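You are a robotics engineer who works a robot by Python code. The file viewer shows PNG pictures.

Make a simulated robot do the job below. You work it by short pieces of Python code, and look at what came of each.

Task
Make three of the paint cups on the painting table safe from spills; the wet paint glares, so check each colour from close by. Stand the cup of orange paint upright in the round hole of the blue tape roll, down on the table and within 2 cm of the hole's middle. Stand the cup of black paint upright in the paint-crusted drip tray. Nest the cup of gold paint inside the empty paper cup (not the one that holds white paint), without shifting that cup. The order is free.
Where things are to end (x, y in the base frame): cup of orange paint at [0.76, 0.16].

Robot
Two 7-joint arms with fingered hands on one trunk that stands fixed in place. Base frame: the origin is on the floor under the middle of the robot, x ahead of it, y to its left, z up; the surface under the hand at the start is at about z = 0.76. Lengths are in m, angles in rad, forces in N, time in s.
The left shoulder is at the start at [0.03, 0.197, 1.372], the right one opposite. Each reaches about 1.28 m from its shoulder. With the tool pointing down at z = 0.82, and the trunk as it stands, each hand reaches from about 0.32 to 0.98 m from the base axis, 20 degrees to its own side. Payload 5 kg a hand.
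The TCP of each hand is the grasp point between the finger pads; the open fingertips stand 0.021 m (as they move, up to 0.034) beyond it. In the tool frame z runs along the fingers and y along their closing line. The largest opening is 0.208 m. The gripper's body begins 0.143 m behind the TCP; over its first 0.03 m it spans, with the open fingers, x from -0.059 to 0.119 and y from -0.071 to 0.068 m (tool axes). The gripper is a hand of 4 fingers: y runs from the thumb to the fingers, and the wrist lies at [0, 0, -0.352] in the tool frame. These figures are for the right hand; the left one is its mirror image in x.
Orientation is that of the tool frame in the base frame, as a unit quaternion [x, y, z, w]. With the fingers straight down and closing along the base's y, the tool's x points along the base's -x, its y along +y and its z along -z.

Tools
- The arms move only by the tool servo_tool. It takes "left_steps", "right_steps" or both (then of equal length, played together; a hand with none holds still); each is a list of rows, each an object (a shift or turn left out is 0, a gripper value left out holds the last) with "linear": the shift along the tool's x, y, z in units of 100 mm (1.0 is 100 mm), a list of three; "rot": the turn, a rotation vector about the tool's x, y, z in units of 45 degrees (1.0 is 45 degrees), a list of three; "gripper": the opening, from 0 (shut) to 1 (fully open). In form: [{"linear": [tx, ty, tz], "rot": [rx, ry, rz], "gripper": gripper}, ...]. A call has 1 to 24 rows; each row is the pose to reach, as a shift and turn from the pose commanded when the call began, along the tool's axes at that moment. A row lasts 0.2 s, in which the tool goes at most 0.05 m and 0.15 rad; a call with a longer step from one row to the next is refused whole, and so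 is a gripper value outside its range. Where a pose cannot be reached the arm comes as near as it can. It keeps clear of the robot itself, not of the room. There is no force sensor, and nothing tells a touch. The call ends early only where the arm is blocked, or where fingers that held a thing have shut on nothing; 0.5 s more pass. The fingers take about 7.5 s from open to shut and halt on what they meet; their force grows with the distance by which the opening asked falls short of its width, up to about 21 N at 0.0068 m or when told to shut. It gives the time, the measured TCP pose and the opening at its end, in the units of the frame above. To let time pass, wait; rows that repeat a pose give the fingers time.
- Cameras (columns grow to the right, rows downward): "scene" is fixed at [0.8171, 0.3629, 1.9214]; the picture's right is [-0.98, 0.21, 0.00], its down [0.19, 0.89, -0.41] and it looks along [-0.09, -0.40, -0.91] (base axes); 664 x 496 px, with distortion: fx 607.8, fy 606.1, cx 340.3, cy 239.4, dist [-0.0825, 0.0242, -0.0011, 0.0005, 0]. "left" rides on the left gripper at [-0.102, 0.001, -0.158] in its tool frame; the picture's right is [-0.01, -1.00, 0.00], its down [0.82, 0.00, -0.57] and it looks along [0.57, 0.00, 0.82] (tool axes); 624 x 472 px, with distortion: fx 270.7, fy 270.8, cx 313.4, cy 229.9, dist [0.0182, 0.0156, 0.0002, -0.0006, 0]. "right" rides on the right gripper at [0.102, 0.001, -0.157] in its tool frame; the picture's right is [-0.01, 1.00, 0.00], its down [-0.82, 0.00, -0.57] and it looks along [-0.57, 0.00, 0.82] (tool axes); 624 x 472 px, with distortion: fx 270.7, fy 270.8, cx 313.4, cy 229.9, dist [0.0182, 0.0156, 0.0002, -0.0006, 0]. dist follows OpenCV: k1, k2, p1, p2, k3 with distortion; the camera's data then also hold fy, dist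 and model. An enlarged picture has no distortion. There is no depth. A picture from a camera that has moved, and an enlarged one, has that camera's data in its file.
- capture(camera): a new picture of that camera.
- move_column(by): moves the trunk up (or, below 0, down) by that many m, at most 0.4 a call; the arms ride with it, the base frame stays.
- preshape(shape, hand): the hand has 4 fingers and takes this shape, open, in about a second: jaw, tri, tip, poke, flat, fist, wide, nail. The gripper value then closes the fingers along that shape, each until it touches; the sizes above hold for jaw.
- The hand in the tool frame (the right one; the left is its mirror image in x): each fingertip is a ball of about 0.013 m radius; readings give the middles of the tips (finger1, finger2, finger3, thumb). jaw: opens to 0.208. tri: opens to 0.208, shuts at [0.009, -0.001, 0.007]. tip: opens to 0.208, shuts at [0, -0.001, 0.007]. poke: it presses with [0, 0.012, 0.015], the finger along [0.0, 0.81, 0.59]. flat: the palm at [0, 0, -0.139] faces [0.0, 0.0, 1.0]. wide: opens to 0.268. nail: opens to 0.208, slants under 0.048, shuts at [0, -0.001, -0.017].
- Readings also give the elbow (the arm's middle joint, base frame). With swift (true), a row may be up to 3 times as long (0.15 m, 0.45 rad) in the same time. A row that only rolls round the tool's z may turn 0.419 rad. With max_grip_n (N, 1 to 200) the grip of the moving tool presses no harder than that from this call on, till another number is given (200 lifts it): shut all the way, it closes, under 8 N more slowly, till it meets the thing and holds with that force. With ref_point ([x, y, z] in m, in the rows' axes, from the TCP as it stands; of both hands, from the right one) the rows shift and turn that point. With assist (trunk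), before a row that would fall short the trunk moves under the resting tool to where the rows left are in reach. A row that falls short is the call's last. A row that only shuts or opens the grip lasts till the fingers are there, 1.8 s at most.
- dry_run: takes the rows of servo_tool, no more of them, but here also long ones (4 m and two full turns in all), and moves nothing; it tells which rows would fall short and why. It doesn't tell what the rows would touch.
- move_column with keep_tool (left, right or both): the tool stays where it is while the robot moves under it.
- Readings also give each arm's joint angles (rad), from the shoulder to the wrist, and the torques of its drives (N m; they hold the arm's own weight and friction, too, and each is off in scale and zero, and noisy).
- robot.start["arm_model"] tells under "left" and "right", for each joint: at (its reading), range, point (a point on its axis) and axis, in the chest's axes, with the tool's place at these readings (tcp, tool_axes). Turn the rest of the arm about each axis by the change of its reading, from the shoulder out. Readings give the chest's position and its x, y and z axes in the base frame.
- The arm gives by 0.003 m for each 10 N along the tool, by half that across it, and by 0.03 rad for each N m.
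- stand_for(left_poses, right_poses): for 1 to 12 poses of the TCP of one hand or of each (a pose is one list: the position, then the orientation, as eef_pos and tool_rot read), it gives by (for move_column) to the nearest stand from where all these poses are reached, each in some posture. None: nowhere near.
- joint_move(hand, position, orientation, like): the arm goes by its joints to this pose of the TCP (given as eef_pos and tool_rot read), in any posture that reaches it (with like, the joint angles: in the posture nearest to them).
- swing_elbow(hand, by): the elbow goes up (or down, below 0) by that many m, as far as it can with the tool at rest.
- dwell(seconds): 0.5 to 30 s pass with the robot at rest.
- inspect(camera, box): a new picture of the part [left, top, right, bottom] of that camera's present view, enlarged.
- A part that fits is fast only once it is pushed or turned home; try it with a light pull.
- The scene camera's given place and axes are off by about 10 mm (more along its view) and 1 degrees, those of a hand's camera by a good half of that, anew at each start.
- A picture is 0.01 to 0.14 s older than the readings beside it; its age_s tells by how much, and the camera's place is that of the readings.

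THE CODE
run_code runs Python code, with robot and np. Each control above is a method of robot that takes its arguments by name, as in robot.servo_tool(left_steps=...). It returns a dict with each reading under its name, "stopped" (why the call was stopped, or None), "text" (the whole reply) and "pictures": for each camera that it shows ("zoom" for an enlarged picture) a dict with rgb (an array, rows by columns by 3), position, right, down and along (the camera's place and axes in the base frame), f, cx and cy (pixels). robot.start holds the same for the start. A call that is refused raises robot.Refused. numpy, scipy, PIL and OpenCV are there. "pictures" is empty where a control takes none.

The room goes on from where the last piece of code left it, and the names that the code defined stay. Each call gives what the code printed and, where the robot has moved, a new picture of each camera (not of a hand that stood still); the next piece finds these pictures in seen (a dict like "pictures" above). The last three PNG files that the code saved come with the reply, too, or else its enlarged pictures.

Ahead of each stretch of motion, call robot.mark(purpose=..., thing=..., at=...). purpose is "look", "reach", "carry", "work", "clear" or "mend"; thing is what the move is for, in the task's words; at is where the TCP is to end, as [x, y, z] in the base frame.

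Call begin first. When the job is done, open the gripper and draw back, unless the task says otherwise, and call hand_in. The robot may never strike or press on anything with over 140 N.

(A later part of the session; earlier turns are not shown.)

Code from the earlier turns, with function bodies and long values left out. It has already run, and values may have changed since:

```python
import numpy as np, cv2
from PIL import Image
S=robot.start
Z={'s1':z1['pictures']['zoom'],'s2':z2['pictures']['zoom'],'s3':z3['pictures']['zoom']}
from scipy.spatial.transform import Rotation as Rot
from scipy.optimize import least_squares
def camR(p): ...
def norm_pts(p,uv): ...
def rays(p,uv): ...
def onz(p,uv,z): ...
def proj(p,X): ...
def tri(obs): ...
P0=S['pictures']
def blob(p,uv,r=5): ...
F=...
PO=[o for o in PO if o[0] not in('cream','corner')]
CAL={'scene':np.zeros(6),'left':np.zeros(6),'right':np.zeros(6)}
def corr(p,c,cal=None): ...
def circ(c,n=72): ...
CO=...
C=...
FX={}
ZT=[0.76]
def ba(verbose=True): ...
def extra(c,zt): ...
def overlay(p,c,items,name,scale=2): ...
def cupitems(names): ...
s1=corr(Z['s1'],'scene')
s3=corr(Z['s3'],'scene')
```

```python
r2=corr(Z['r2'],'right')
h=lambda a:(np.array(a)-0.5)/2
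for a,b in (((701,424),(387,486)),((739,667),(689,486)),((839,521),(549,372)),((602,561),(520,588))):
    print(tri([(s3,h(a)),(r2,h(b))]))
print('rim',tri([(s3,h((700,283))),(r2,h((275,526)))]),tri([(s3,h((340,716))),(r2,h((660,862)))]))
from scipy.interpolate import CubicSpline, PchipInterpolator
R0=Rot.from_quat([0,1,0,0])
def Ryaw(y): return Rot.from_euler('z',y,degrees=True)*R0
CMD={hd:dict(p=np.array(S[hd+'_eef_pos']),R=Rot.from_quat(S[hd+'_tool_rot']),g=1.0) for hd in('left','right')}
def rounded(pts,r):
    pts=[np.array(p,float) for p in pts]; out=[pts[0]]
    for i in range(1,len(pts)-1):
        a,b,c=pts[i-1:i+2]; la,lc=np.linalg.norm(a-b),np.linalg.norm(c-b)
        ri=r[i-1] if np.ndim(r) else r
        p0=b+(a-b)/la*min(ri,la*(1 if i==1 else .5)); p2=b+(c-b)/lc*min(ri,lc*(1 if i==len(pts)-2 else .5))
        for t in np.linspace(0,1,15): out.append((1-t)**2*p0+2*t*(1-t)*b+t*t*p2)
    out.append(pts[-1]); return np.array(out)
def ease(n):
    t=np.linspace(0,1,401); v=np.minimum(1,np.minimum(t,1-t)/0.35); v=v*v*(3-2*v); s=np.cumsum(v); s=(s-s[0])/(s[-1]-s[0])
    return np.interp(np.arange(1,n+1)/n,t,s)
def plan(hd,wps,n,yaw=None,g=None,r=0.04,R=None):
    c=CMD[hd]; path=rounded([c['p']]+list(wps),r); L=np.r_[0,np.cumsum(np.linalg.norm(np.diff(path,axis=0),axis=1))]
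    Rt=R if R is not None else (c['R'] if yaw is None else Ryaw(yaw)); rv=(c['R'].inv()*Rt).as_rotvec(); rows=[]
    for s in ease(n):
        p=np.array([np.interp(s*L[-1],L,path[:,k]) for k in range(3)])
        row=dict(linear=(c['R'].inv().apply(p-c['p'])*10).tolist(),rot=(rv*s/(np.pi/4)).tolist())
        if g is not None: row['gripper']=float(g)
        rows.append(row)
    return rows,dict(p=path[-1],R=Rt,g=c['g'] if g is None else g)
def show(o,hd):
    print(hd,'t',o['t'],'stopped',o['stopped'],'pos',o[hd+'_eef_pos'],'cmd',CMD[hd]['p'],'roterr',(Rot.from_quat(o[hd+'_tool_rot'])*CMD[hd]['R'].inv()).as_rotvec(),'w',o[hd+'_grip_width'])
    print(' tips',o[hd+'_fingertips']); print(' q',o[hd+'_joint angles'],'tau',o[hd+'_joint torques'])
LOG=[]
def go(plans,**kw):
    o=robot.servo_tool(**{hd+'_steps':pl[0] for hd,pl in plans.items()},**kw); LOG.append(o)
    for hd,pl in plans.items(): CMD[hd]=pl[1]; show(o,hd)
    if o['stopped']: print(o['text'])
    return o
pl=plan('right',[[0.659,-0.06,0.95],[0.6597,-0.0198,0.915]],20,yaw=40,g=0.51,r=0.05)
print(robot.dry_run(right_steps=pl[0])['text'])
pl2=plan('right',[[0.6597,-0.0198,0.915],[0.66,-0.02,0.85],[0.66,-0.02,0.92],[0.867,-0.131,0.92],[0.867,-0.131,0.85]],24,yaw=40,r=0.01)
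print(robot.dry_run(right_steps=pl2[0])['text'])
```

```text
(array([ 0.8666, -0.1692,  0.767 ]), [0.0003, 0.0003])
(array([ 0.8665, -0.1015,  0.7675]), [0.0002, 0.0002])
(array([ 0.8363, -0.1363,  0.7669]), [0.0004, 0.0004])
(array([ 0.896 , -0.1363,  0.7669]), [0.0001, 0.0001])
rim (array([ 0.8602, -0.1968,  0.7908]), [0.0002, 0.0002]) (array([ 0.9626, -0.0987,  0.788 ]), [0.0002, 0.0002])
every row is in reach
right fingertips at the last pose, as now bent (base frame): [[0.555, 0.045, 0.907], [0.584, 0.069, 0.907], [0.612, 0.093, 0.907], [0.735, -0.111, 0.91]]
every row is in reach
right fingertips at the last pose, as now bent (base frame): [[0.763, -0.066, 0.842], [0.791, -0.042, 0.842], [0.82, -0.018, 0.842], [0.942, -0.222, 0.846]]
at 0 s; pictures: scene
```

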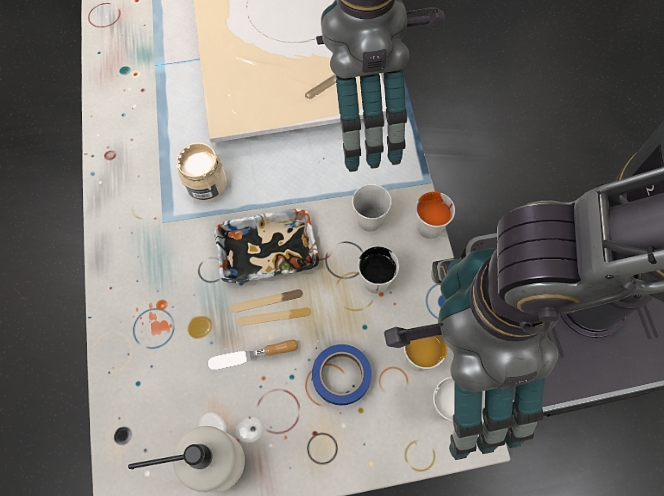

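```python
robot.mark(purpose='reach',thing='cup of black paint',at=[0.66,-0.02,0.85])
o=go({'right':pl})
P1=o['pictures']; print(P1.keys())
```

```text
right t 4.9 stopped None pos [0.6583, -0.0189, 0.9154] cmd [ 0.6597 -0.0198  0.915 ] roterr [-0.0031 -0.0032 -0.0047] w 0.1053
 tips [[0.0363, 0.0659, 0.0074], [-0.0004, 0.066, 0.0083], [-0.037, 0.0667, 0.008], [0.0002, -0.0678, 0.006]]
 q [-0.23, 0.974, -0.026, 1.756, -0.628, 0.572, -1.491] tau [-18.45, -46.84, 5.75, -11.21, -0.02, -0.06, -0.05]
dict_keys([])
at 5 s; pictures: scene, right
```

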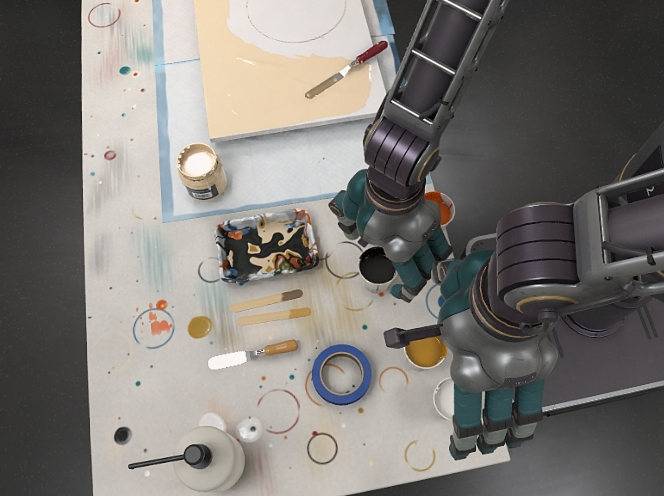

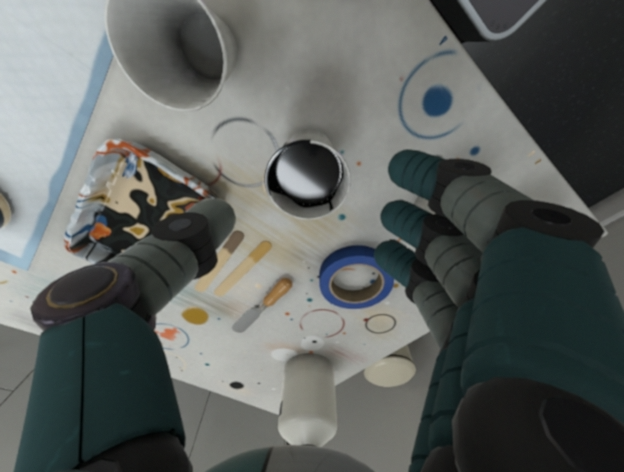

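```python
P1=dict(seen)
q=corr(P1['right'],'right')
for n in FX: print(n,proj(q,np.r_[FX[n],ZT[0]])[0].round(1))
overlay(P1['right'],'right',cupitems(['empty','black','tapei','tapeo'])+[(np.array([np.r_[FX[n],ZT[0]] for n in FX]),(255,0,0))],'a.png')
Z['r3']=robot.inspect(camera='right',box=[236,120,386,234])['pictures']['zoom']
overlay(Z['r3'],'right',cupitems(['black']),'b.png')
```

```text
teal2 [341.7 216. ]
olive [394.9 284.1]
osmall [358.8 162.6]
tealdot [341.9 150.9]
bsmall [416.1 302.3]
bigblue [437.5 100.7]
bdot [474.6 150.5]
goldblob [195.6 314.4]
red [-184.5  250.2]
paddot [-38.3 -53. ]
teal3 [-130.3  279.9]
teal4 [-408.6  178.1]
red2 [-699.3   70.2]
padcorner [ 28.1 267.9]
at 5 s; pictures: a.png, b.png
```

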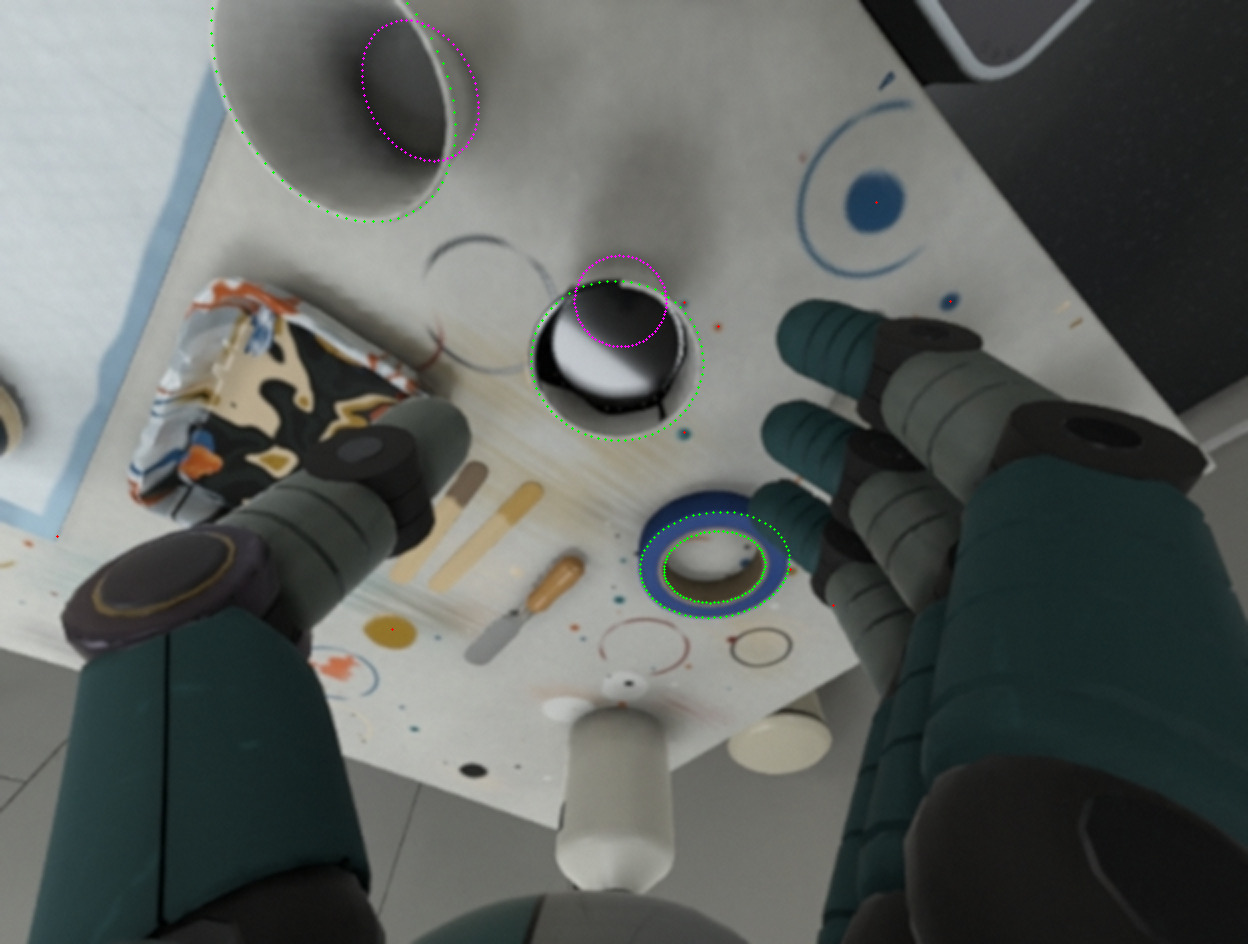

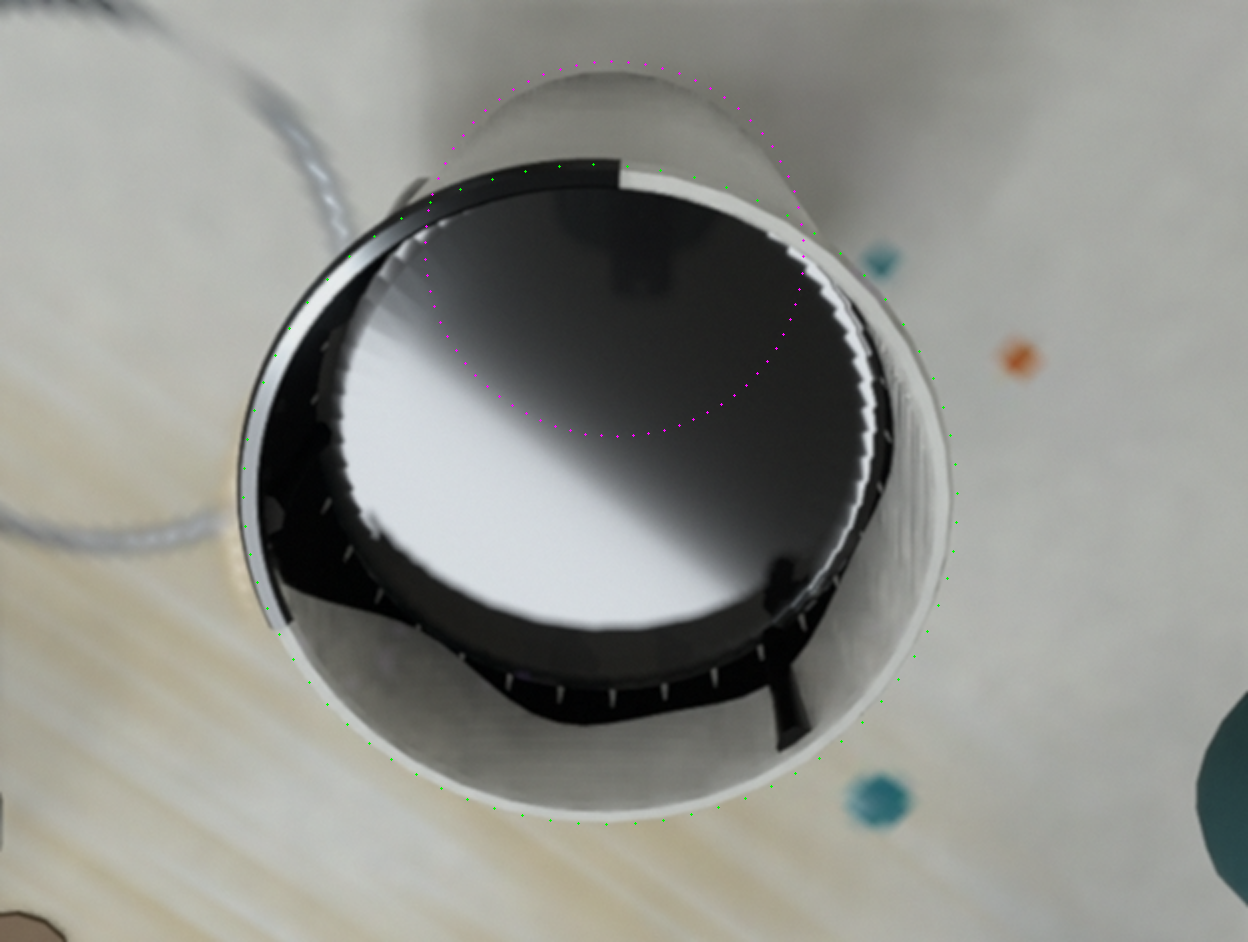

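```python
def addpts(p,c,names):
    q=corr(p,c)
    for n,r in names.items():
        u0=proj(q,np.r_[FX[n],ZT[0]])[0]; u=blob(p,u0,r); PO.append((n,c,p,u,0.5)); print(n,(u-u0).round(1),end='; ')
    print()
addpts(P1['right'],'right',dict(teal2=7,osmall=5,bigblue=19,bdot=8,goldblob=17))
PO.append(('tealdot','right',Z['r3'],h((880,260)),2))
CO.append(('black','right',Z['r3'],h([(952,500),(600,822),(640,168),(345,720),(860,718),(880,297),(243,490),(350,258)]),2))
CO.append(('empty','right',P1['right'],h([(210,30),(375,221),(455,125),(273,172),(430,197),(421,20)]),1))
ba()
```

```text
teal2 [0.1 0.6]; osmall [-0.4  0.6]; bigblue [-0.9  0.2]; bdot [-0.3  0.2]; goldblob [-0.3  1. ]; 
scene [ 0.0049  0.0024 -0.0063 -0.0131 -0.0051 -0.0226] sd [0.0051 0.0051 0.0055 0.0041 0.0039 0.0037]
left [ 0.0016 -0.0002 -0.0037 -0.004   0.0019  0.0017] sd [0.0025 0.0026 0.0033 0.0043 0.0037 0.004 ]
right [ 0.0044 -0.0023 -0.0029  0.0059  0.0018  0.0007] sd [0.0016 0.002  0.0024 0.0025 0.0033 0.0033]
zt 0.7588349056932874 0.003016788336414863 rms 0.5083036170884746 max 2.4157463545469033
black [ 0.6605 -0.0192  0.8469  0.039 ] sd [0.0016 0.0015 0.0029 0.0002]
empty [ 0.6438 -0.1559  0.846   0.0389] sd [0.0015 0.0014 0.0029 0.0002]
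gold [0.611  0.151  0.8459 0.0392] sd [0.0018 0.0018 0.004  0.0004]
orange [ 0.523  -0.1165  0.8453  0.0395] sd [0.0011 0.001  0.003  0.0003]
tapei [0.7649 0.1569 0.7847 0.0377] sd [0.0022 0.0023 0.008  0.0004]
tapeo [0.765  0.1569 0.7847 0.0557] sd [0.0022 0.0023 0.008  0.0006]
white [0.5809 0.2508 0.8464 0.039 ] sd [0.002  0.002  0.0039 0.0005]
at 5 s; pictures: none, as the robot has not moved
```

```python
robot.mark(purpose='reach',thing='cup of black paint',at=[0.6605,-0.019,0.838])
rows,end=plan('right',[[0.6606,-0.019,0.838]],7)
rows+= [dict(rows[-1],gripper=0.0)]*2; end['g']=0.0
o=go({'right':(rows,end)},max_grip_n=8)
```

```text
right t 10.4 stopped None pos [0.6591, -0.0183, 0.8387] cmd [ 0.6606 -0.019   0.838 ] roterr [-0.0044  0.0005  0.0042] w 0.0551
 tips [[0.0367, 0.0273, 0.008], [-0.0001, 0.044, 0.0076], [-0.0361, 0.0259, 0.008], [-0.0001, -0.0502, 0.0045]]
 q [-0.225, 1.108, -0.072, 1.7, -0.642, 0.483, -1.489] tau [-18.23, -48.4, 5.22, -9.45, -0.13, -0.11, -0.14]
at 10 s; pictures: scene, right
```

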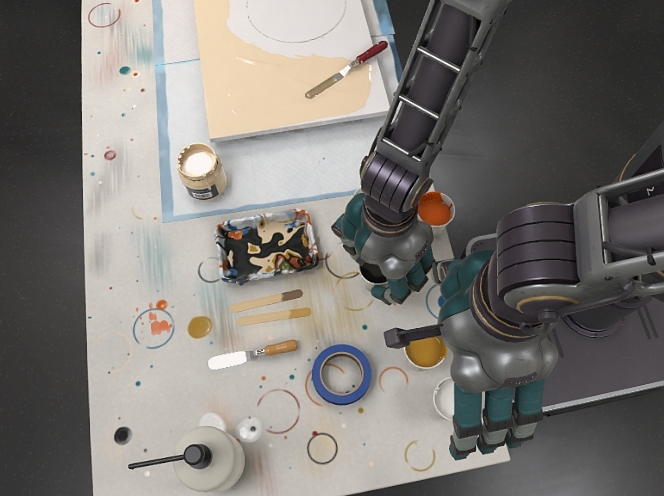

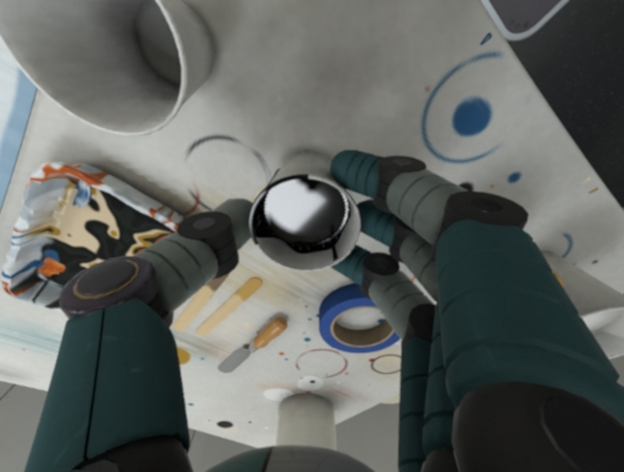

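```python
P2=dict(seen)
Z['r4']=robot.inspect(camera='right',box=[216,140,396,280])['pictures']['zoom']
def tipsw(o,hd): return Rot.from_quat(o[hd+'_tool_rot']).apply(o[hd+'_fingertips'])+o[hd+'_eef_pos']
overlay(Z['r4'],'right',cupitems(['black'])+[(tipsw(o,'right'),(255,0,0))],'b.png')
def cupfit(o,hd):
    T=np.array(o[hd+'_fingertips']); s=least_squares(lambda x:np.hypot(T[:,0]-x[0],T[:,1]-x[1])-x[2],[0,0,.048]); 
    print('cup in tool',s.x,s.fun,'world',Rot.from_quat(o[hd+'_tool_rot']).apply([s.x[0],s.x[1],0.007])+o[hd+'_eef_pos']); return s.x
cupfit(o,'right')
```

```text
cup in tool [ 0.0009 -0.0031  0.0471] [-0.0001  0.0001 -0.0001  0.    ] world [ 0.6605 -0.0213  0.8317]
at 10 s; pictures: b.png
```

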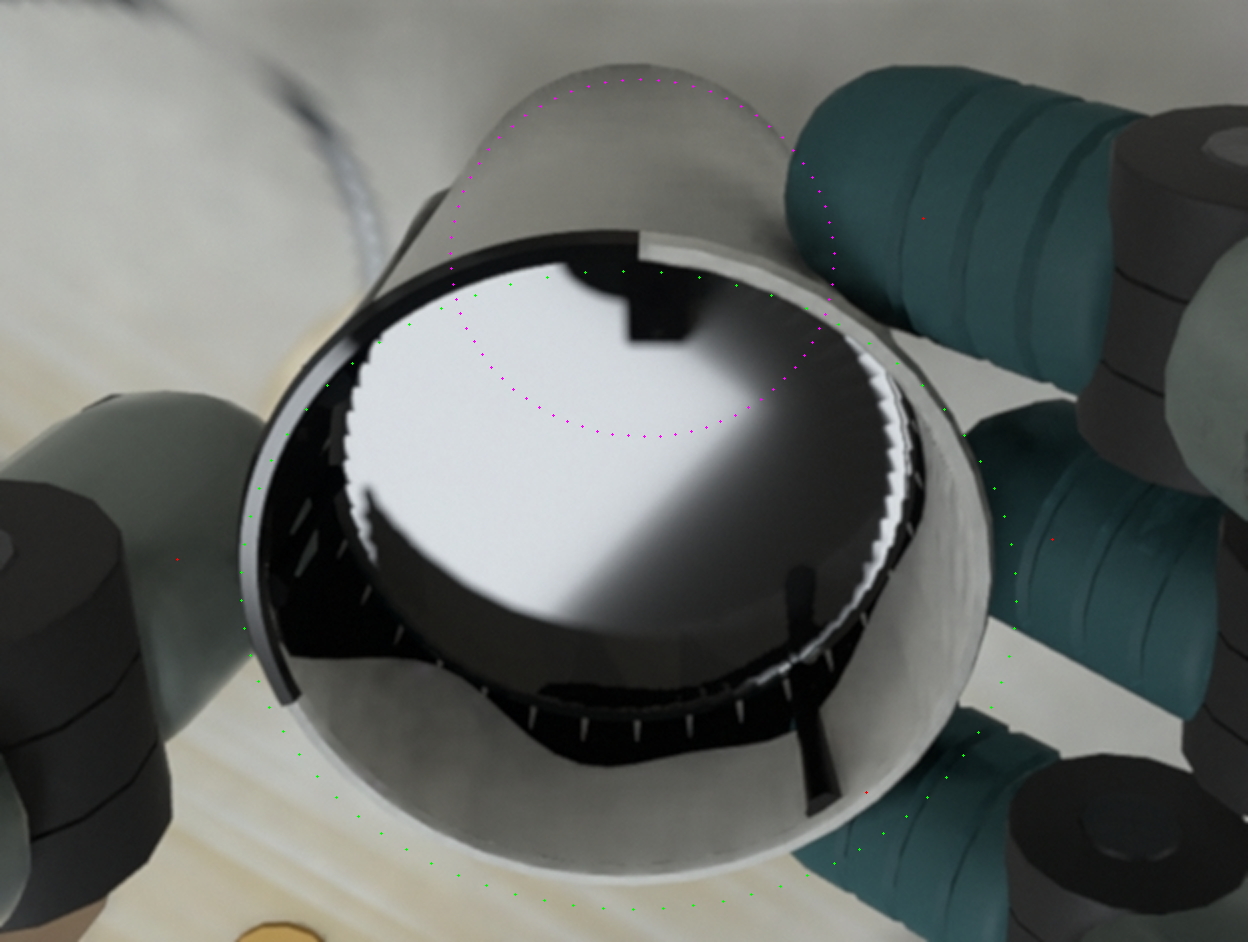

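```python
addpts(P2['right'],'right',dict(bigblue=24,bdot=10))
overlay(P2['right'],'right',cupitems(['empty','black','tapei','tapeo'])+[(np.array([np.r_[FX[n],ZT[0]] for n in FX]),(255,0,0))],'a.png')
def fitrim(p,c,uv,x0,r=0.039):
    q=corr(p,c)
    s=least_squares(lambda x:np.linalg.norm(onz(q,uv,x[2])[:,:2]-x[:2],axis=1)-r,x0[:3]); return s.x,s.fun
uvb=h([(992,560),(620,885),(680,233),(380,820),(880,795),(880,333),(247,560),(310,720),(960,705)])
print(fitrim(Z['r4'],'right',uvb,C['black']))
print(P2['right']['position'],Z['r4']['position'],P2['right']['along'],Z['r4']['along'])
```

```text
bigblue [-0.1 -4. ]; bdot [ 0.5 -3.2]; 
(array([ 0.6603, -0.0206,  0.843 ]), array([-0.001 ,  0.0009,  0.0014,  0.0017, -0.0003, -0.0001, -0.0009, -0.0017, -0.0003]))
[ 0.5813 -0.0853  0.9971] [ 0.5813 -0.0853  0.9971] [ 0.4389  0.3651 -0.821 ] [ 0.4389  0.3651 -0.821 ]
at 10 s; pictures: a.png
```

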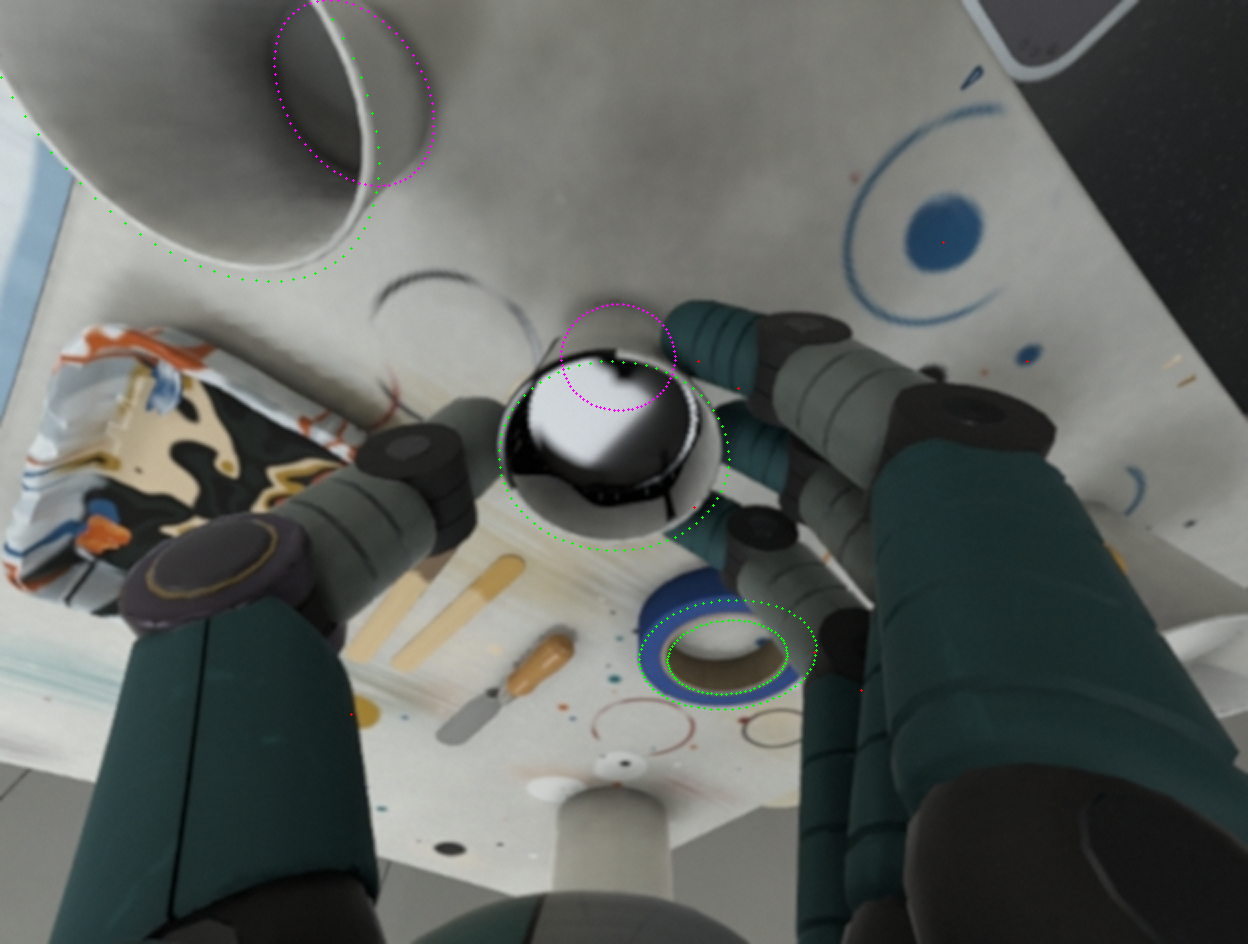

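```python
robot.mark(purpose='carry',thing='cup of black paint',at=[0.867,-0.131,0.846])
pl=plan('right',[[0.6606,-0.019,0.912],[0.867,-0.131,0.912],[0.867,-0.131,0.858]],20,r=0.05)
o=go({'right':pl}); cupfit(o,'right')
Z['r5']=robot.inspect(camera='right',box=[216,140,396,280])['pictures']['zoom']
Z['s4']=robot.inspect(camera='scene',box=[180,180,340,300])['pictures']['zoom']
```

```text
right t 15.1 stopped None pos [0.8665, -0.1307, 0.8597] cmd [ 0.867 -0.131  0.858] roterr [-0.0026  0.0012  0.0042] w 0.0503
 tips [[0.0377, 0.0263, 0.0083], [0.0003, 0.0427, 0.0083], [-0.0365, 0.0234, 0.0079], [-0.0005, -0.048, 0.0057]]
 q [0.031, 1.29, 0.089, 1.009, -0.562, 0.918, -1.916] tau [-22.95, -58.69, 6.63, -16.41, -0.17, 0.21, -0.12]
cup in tool [ 0.0017 -0.0025  0.0457] [ 0.0004 -0.0006  0.0004 -0.0001] world [ 0.8668 -0.1337  0.8527]
at 15 s; pictures: scene, right, 019_zoom.png, 020_zoom.png
```

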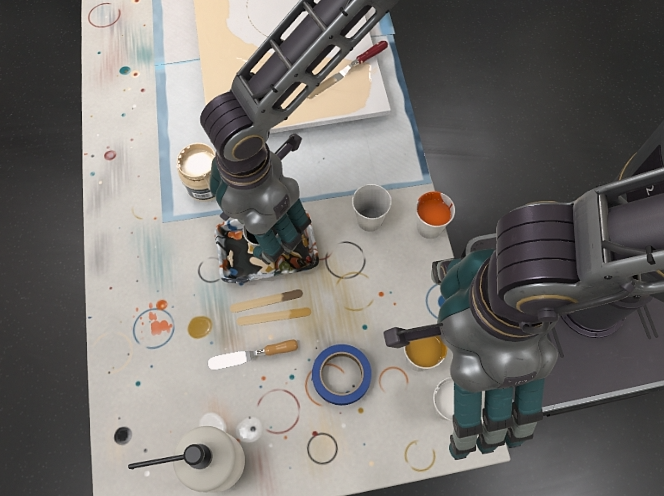

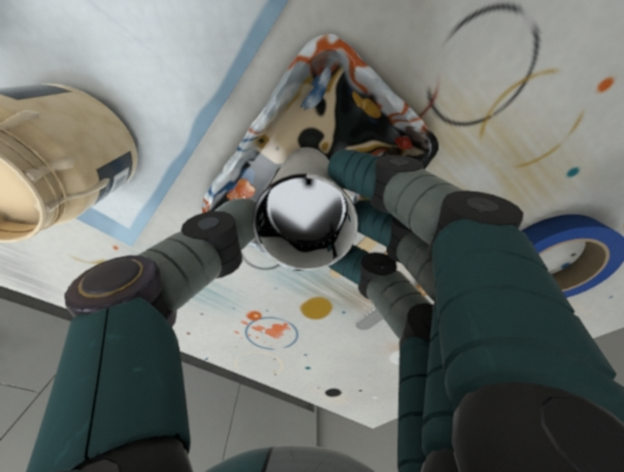

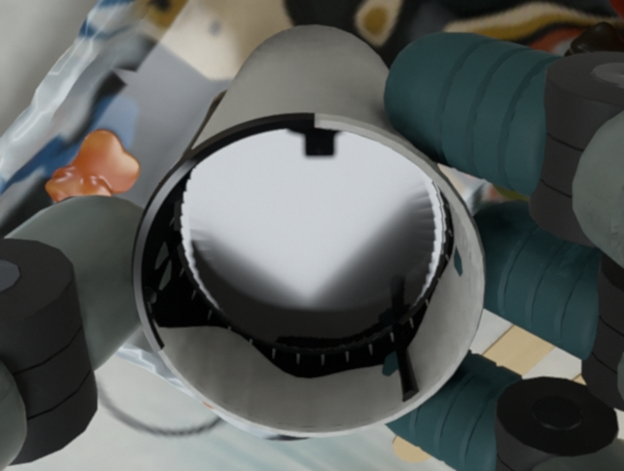

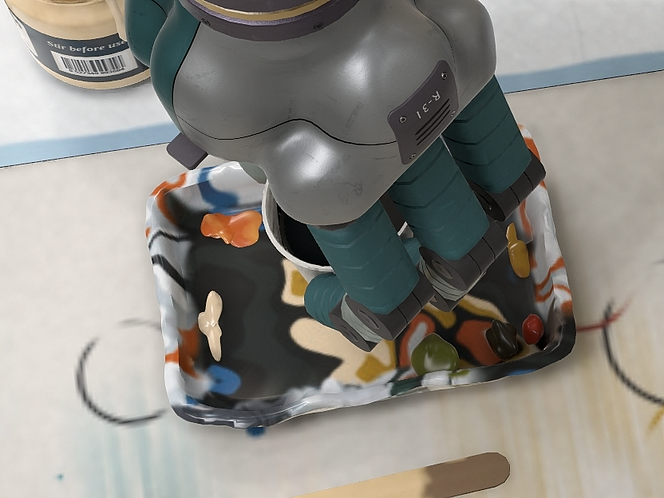

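```python
P3=dict(seen)
o=go({'right':plan('right',[[0.867,-0.131,0.846]],4)}); cupfit(o,'right')
Z['r6']=robot.inspect(camera='right',box=[216,140,396,280])['pictures']['zoom']
robot.mark(purpose='clear',thing='cup of black paint',at=[0.867,-0.131,0.846])
def grip(hd,g,n=1,**kw):
    e=dict(CMD[hd]); e['g']=g
    return go({hd:([dict(gripper=g)]*n,e)},**kw)
o=grip('right',0.5)
Z['r7']=robot.inspect(camera='right',box=[216,140,396,280])['pictures']['zoom']
```

```text
right t 16.2 stopped None pos [0.8656, -0.131, 0.8477] cmd [ 0.867 -0.131  0.846] roterr [-0.0026  0.0012  0.0042] w 0.0502
 tips [[0.0377, 0.0263, 0.0083], [0.0003, 0.0427, 0.0083], [-0.0365, 0.0234, 0.0079], [-0.0005, -0.048, 0.0057]]
 q [0.035, 1.309, 0.087, 0.995, -0.564, 0.911, -1.918] tau [-21.69, -60.2, 6.14, -15.64, -0.18, -0.04, 0.04]
cup in tool [ 0.0017 -0.0025  0.0457] [ 0.0004 -0.0006  0.0004 -0.0001] world [ 0.8659 -0.134   0.8407]
right t 18.1 stopped None pos [0.8652, -0.1314, 0.8475] cmd [ 0.867 -0.131  0.846] roterr [-0.0044  0.0005  0.0042] w 0.1049
 tips [[0.0372, 0.0639, 0.0079], [0.0004, 0.0646, 0.0079], [-0.0369, 0.0648, 0.0084], [0.0004, -0.0691, 0.0066]]
 q [0.033, 1.307, 0.086, 0.998, -0.564, 0.909, -1.916] tau [-21.23, -57.4, 6.79, -15.64, 0.01, 0.05, 0.06]
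at 18 s; pictures: scene, right, 023_zoom.png, 025_zoom.png
```

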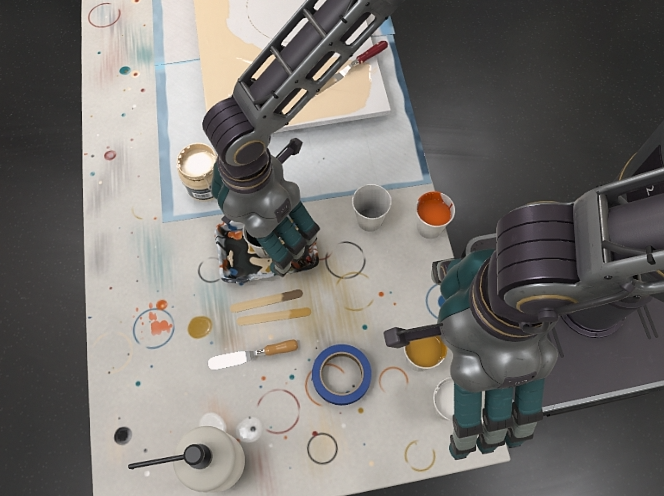

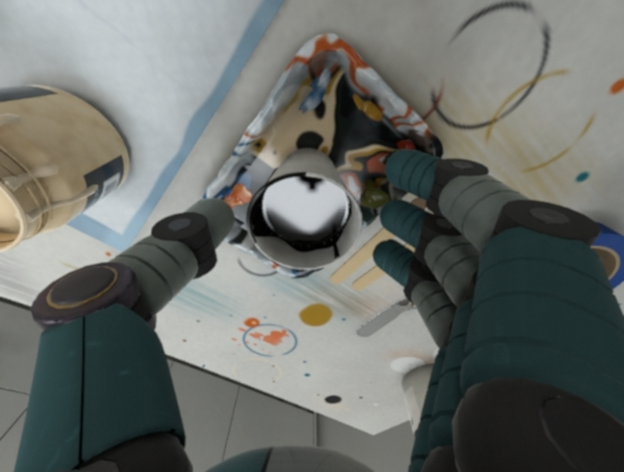

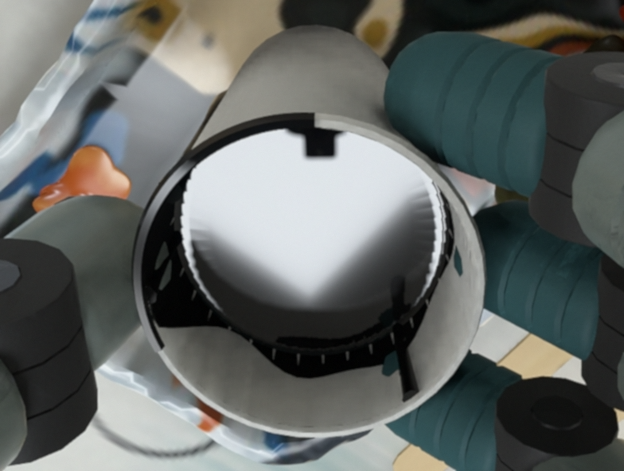

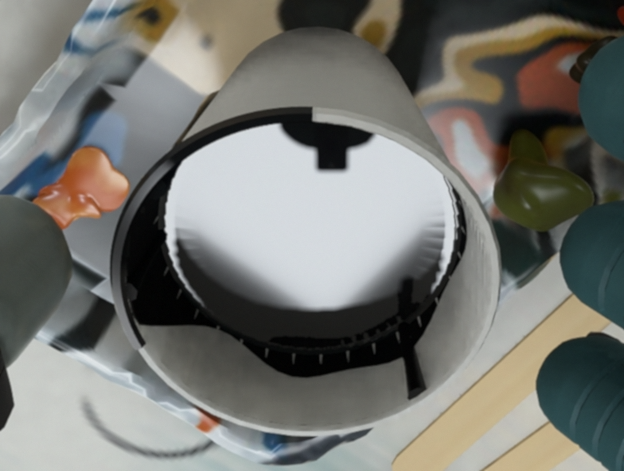

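```python
plr=plan('right',[[0.867,-0.131,0.97],[0.55,-0.45,1.02]],16,yaw=50,g=0.8,r=0.07)
pll=plan('left',[[0.53,-0.09,0.98],[0.523,-0.1165,0.912]],19,yaw=-20,g=0.51,r=0.07)
a=robot.dry_run(right_steps=plr[0])['text']; print(a)
if a.startswith('every row'):
    robot.mark(purpose='clear',thing='cup of black paint',at=[0.55,-0.45,1.02])
    o=go({'right':plr})
    b=robot.dry_run(left_steps=pll[0])['text']; print(b)
    if b.startswith('every row') and not o['stopped']:
        robot.mark(purpose='reach',thing='cup of orange paint',at=[0.523,-0.1165,0.838])
        o=go({'left':pll})
```

```text
every row is in reach
right fingertips at the last pose, as now bent (base frame): [[0.476, -0.437, 1.013], [0.499, -0.408, 1.013], [0.523, -0.38, 1.012], [0.602, -0.494, 1.015]]
Traceback (most recent call last):
  File "code16", line 7, in <module>
    o=go({'right':plr})
  File "code7", line 36, in go
    o=robot.servo_tool(**{hd+'_steps':pl[0] for hd,pl in plans.items()},**kw); LOG.append(o)
Refused: row 6 steps farther than a row can; nothing moved
at 18 s; pictures: scene
```

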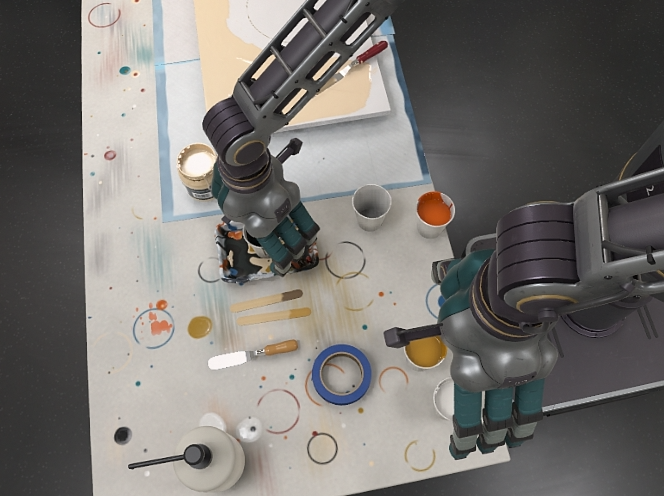

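```python
plr=plan('right',[[0.867,-0.131,0.97],[0.55,-0.45,1.02]],19,yaw=50,g=0.8,r=0.07)
def maxstep(pl): 
    a=np.array([[0]*6]+[r['linear']+r['rot'] for r in pl[0]]); d=np.diff(a,axis=0); return np.linalg.norm(d[:,:3],axis=1).max()/10,np.linalg.norm(d[:,3:],axis=1).max()*np.pi/4
print(maxstep(plr),maxstep(pll))
robot.mark(purpose='clear',thing='cup of black paint',at=[0.55,-0.45,1.02])
o=go({'right':plr})
P4={'right':robot.capture(camera='right')['pictures']['right']}
Z['s5']=robot.inspect(camera='scene',box=[180,180,340,300])['pictures']['zoom']
b=robot.dry_run(left_steps=pll[0])['text']; print(b)
if b.startswith('every row') and not o['stopped']:
    robot.mark(purpose='reach',thing='cup of orange paint',at=[0.523,-0.1165,0.838])
    o=go({'left':pll})
```

```text
(np.float64(0.04480681278939445), np.float64(0.01413222066392172)) (np.float64(0.03412724430122141), np.float64(0.02810295997113753))
right t 22.9 stopped None pos [0.5501, -0.449, 1.0212] cmd [ 0.55 -0.45  1.02] roterr [ 0.0035 -0.0028  0.001 ] w 0.166
 tips [[0.0372, 0.0953, 0.0091], [0.0001, 0.0953, 0.0095], [-0.0371, 0.0948, 0.0084], [0.0005, -0.0994, 0.0053]]
 q [0.492, 0.468, 0.079, 1.993, -0.627, 0.621, -2.365] tau [-11.68, -39.48, 5.65, -11.38, -0.1, 0.03, -0.05]
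every row is in reach
left fingertips at the last pose, as now bent (base frame): [[0.597, -0.02, 0.906], [0.562, -0.007, 0.906], [0.527, 0.005, 0.906], [0.482, -0.23, 0.908]]
left t 27.6 stopped None pos [0.5222, -0.1168, 0.9129] cmd [ 0.523  -0.1165  0.912 ] roterr [0.0027 0.0036 0.0013] w 0.1054
 tips [[-0.0374, 0.0658, 0.0091], [-0.0005, 0.0648, 0.0095], [0.0372, 0.0642, 0.0085], [0.0008, -0.0677, 0.0059]]
 q [-0.609, 1.009, -0.145, 1.948, -0.466, 0.408, 2.192] tau [-11.02, -50.58, 5.34, -14.99, -0.05, 0.42, -0.11]
at 28 s; pictures: scene, right, left, 032_zoom.png
```

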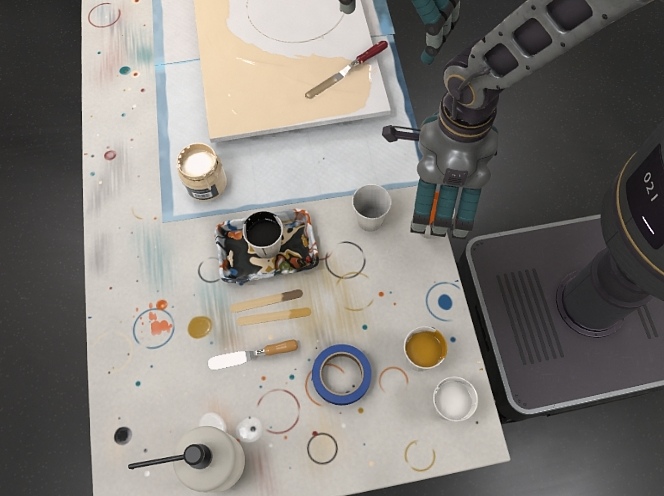

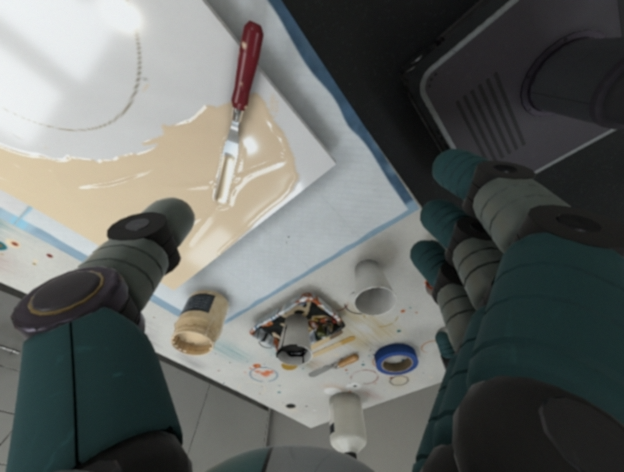

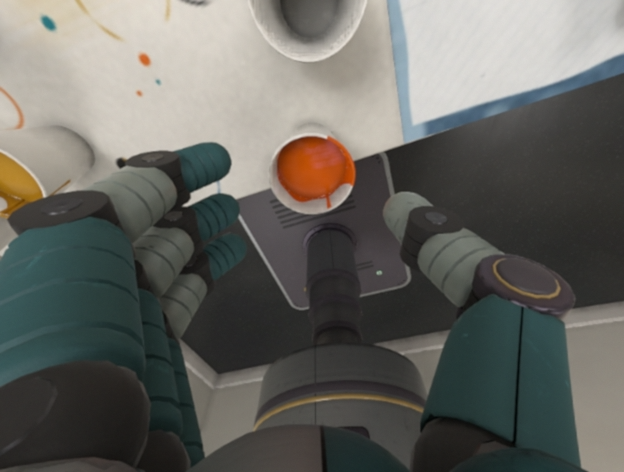

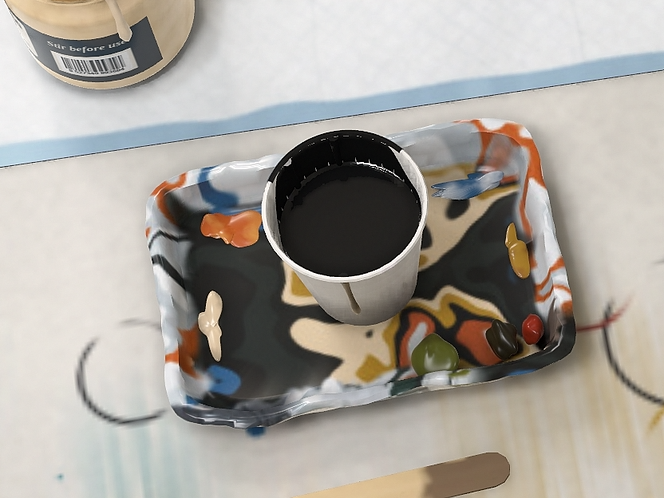

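```python
P5=dict(seen)
Z['l3']=robot.inspect(camera='left',box=[238,116,388,230])['pictures']['zoom']
Z['s6']=robot.inspect(camera='scene',box=[370,315,510,425])['pictures']['zoom']
fx=lambda:[(np.array([np.r_[FX[n],ZT[0]] for n in FX]),(255,0,0))]
overlay(P5['left'],'left',cupitems(['empty','orange','gold'])+fx(),'a.png')
overlay(Z['l3'],'left',cupitems(['orange']),'b.png')
overlay(Z['s6'],'scene',cupitems(['gold','white'])+fx(),'c.png')
```

```text
at 28 s; pictures: a.png, b.png, c.png
```

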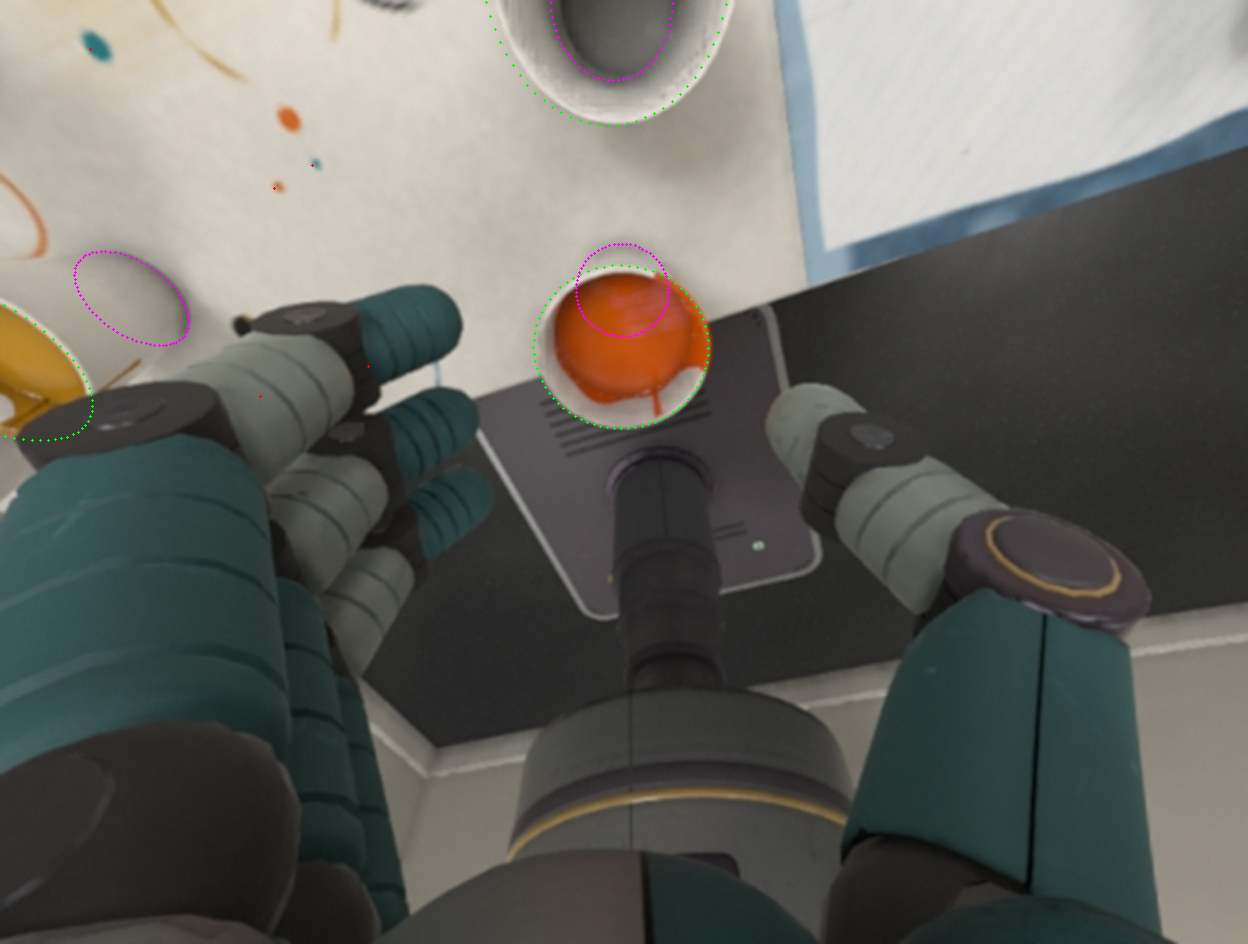

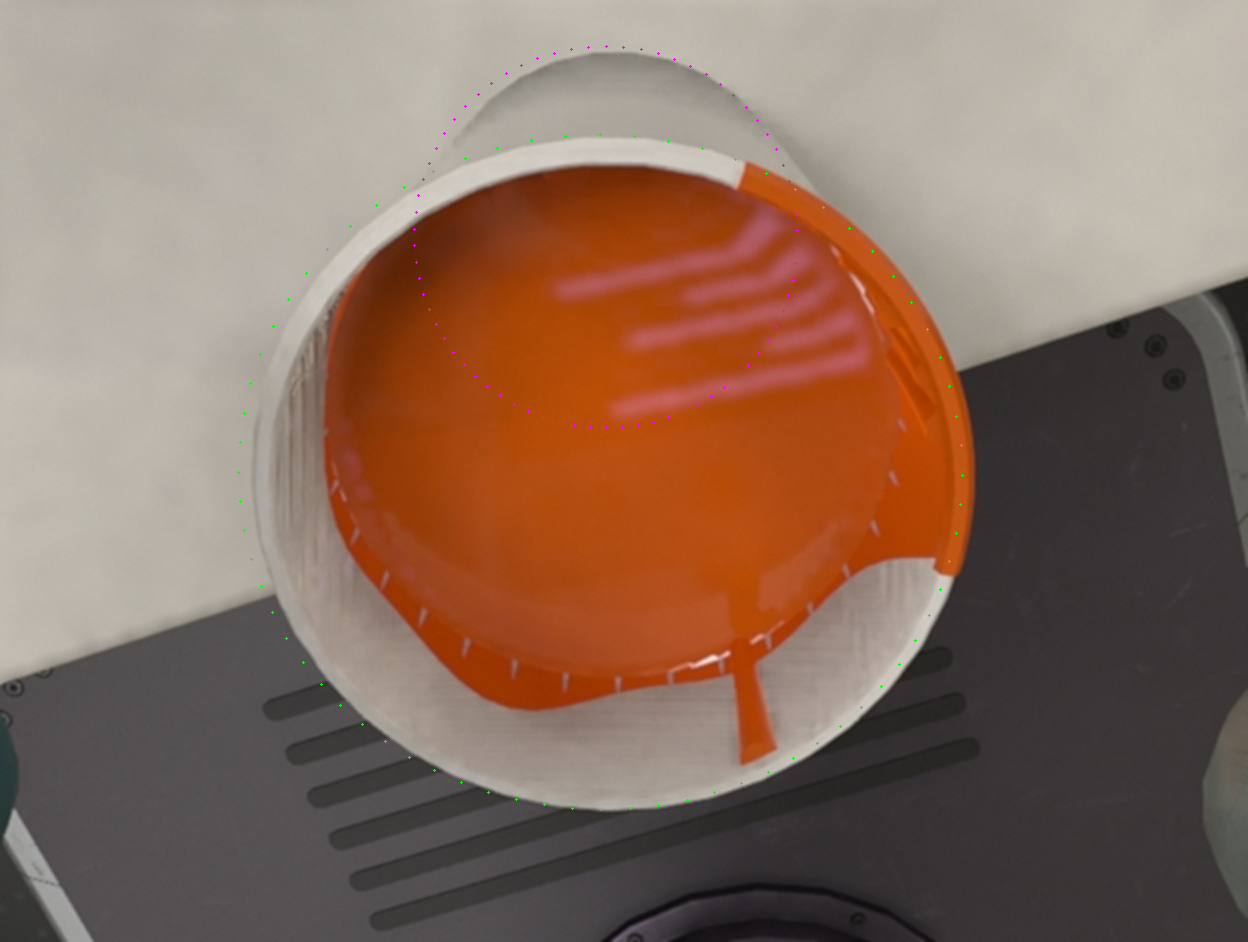

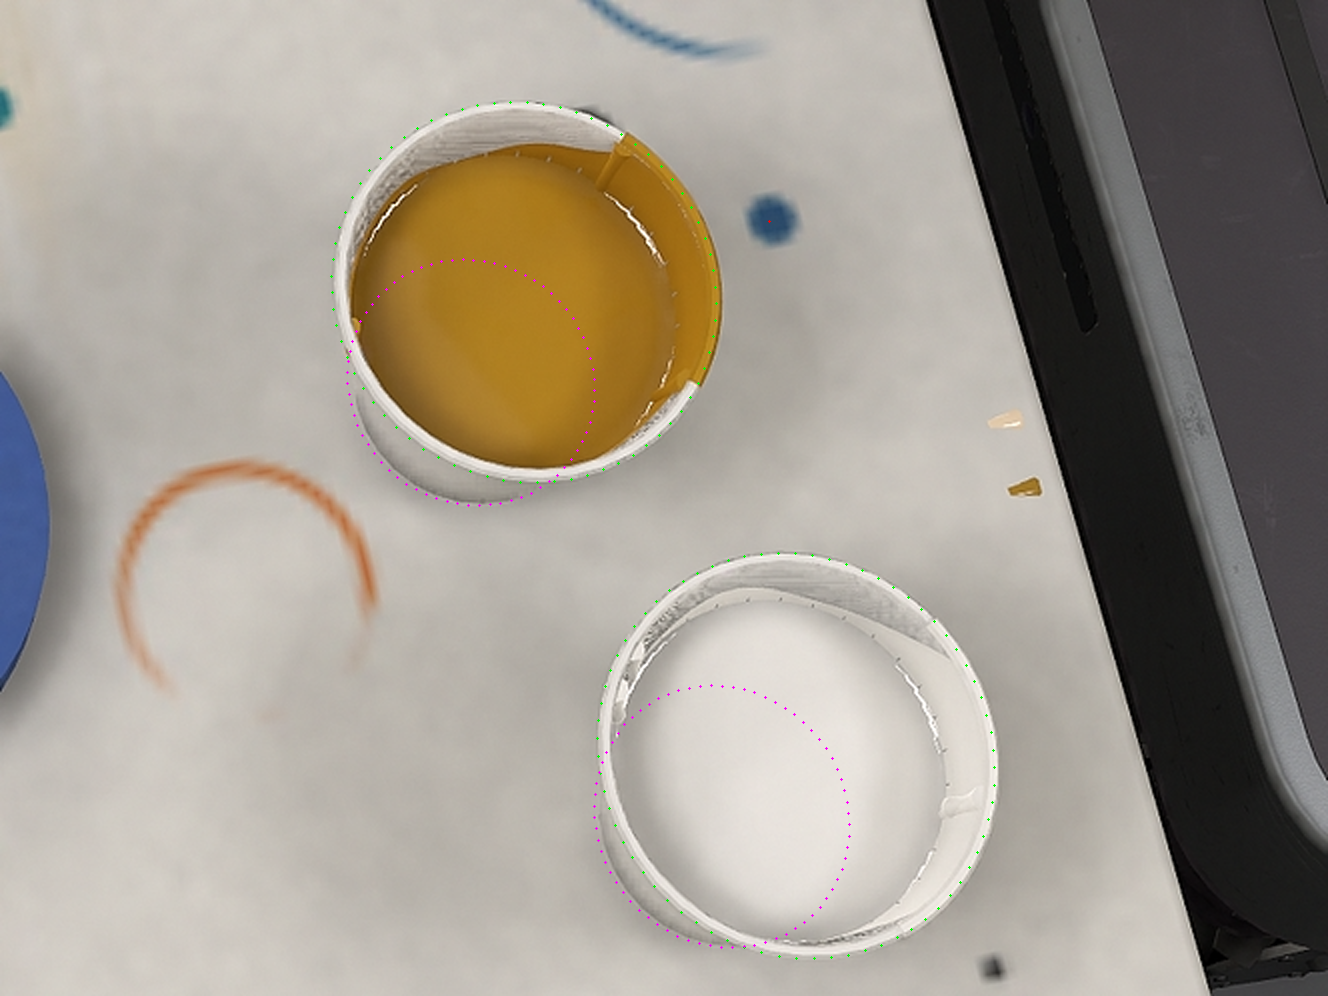

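```python
Z['lt1']=robot.inspect(camera='left',box=[130,130,290,290])['pictures']['zoom']
Z['lt2']=robot.inspect(camera='left',box=[350,170,470,260])['pictures']['zoom']
zz=robot.inspect(camera='right',box=[370,135,530,295]); Z['rt1']=zz['pictures']['zoom']
def sil(q,X,r=0.013,n=40):
    d=X-q['position']; D=np.linalg.norm(d); d/=D; a=np.cross(d,[0,0,1.]); a/=np.linalg.norm(a); b=np.cross(d,a); t=np.linspace(0,2*np.pi,n)[:,None]
    return X+r*(a*np.cos(t)+b*np.sin(t))
oL=LOG[-1]
for k,hd,f in (('lt1','left','a.png'),('lt2','left','b.png'),('rt1','right','c.png')):
    overlay(Z[k],hd,[(sil(corr(Z[k],hd),X),(255,0,0)) for X in tipsw(oL,hd)],f)
```

```text
at 28 s; pictures: a.png, b.png, c.png
```

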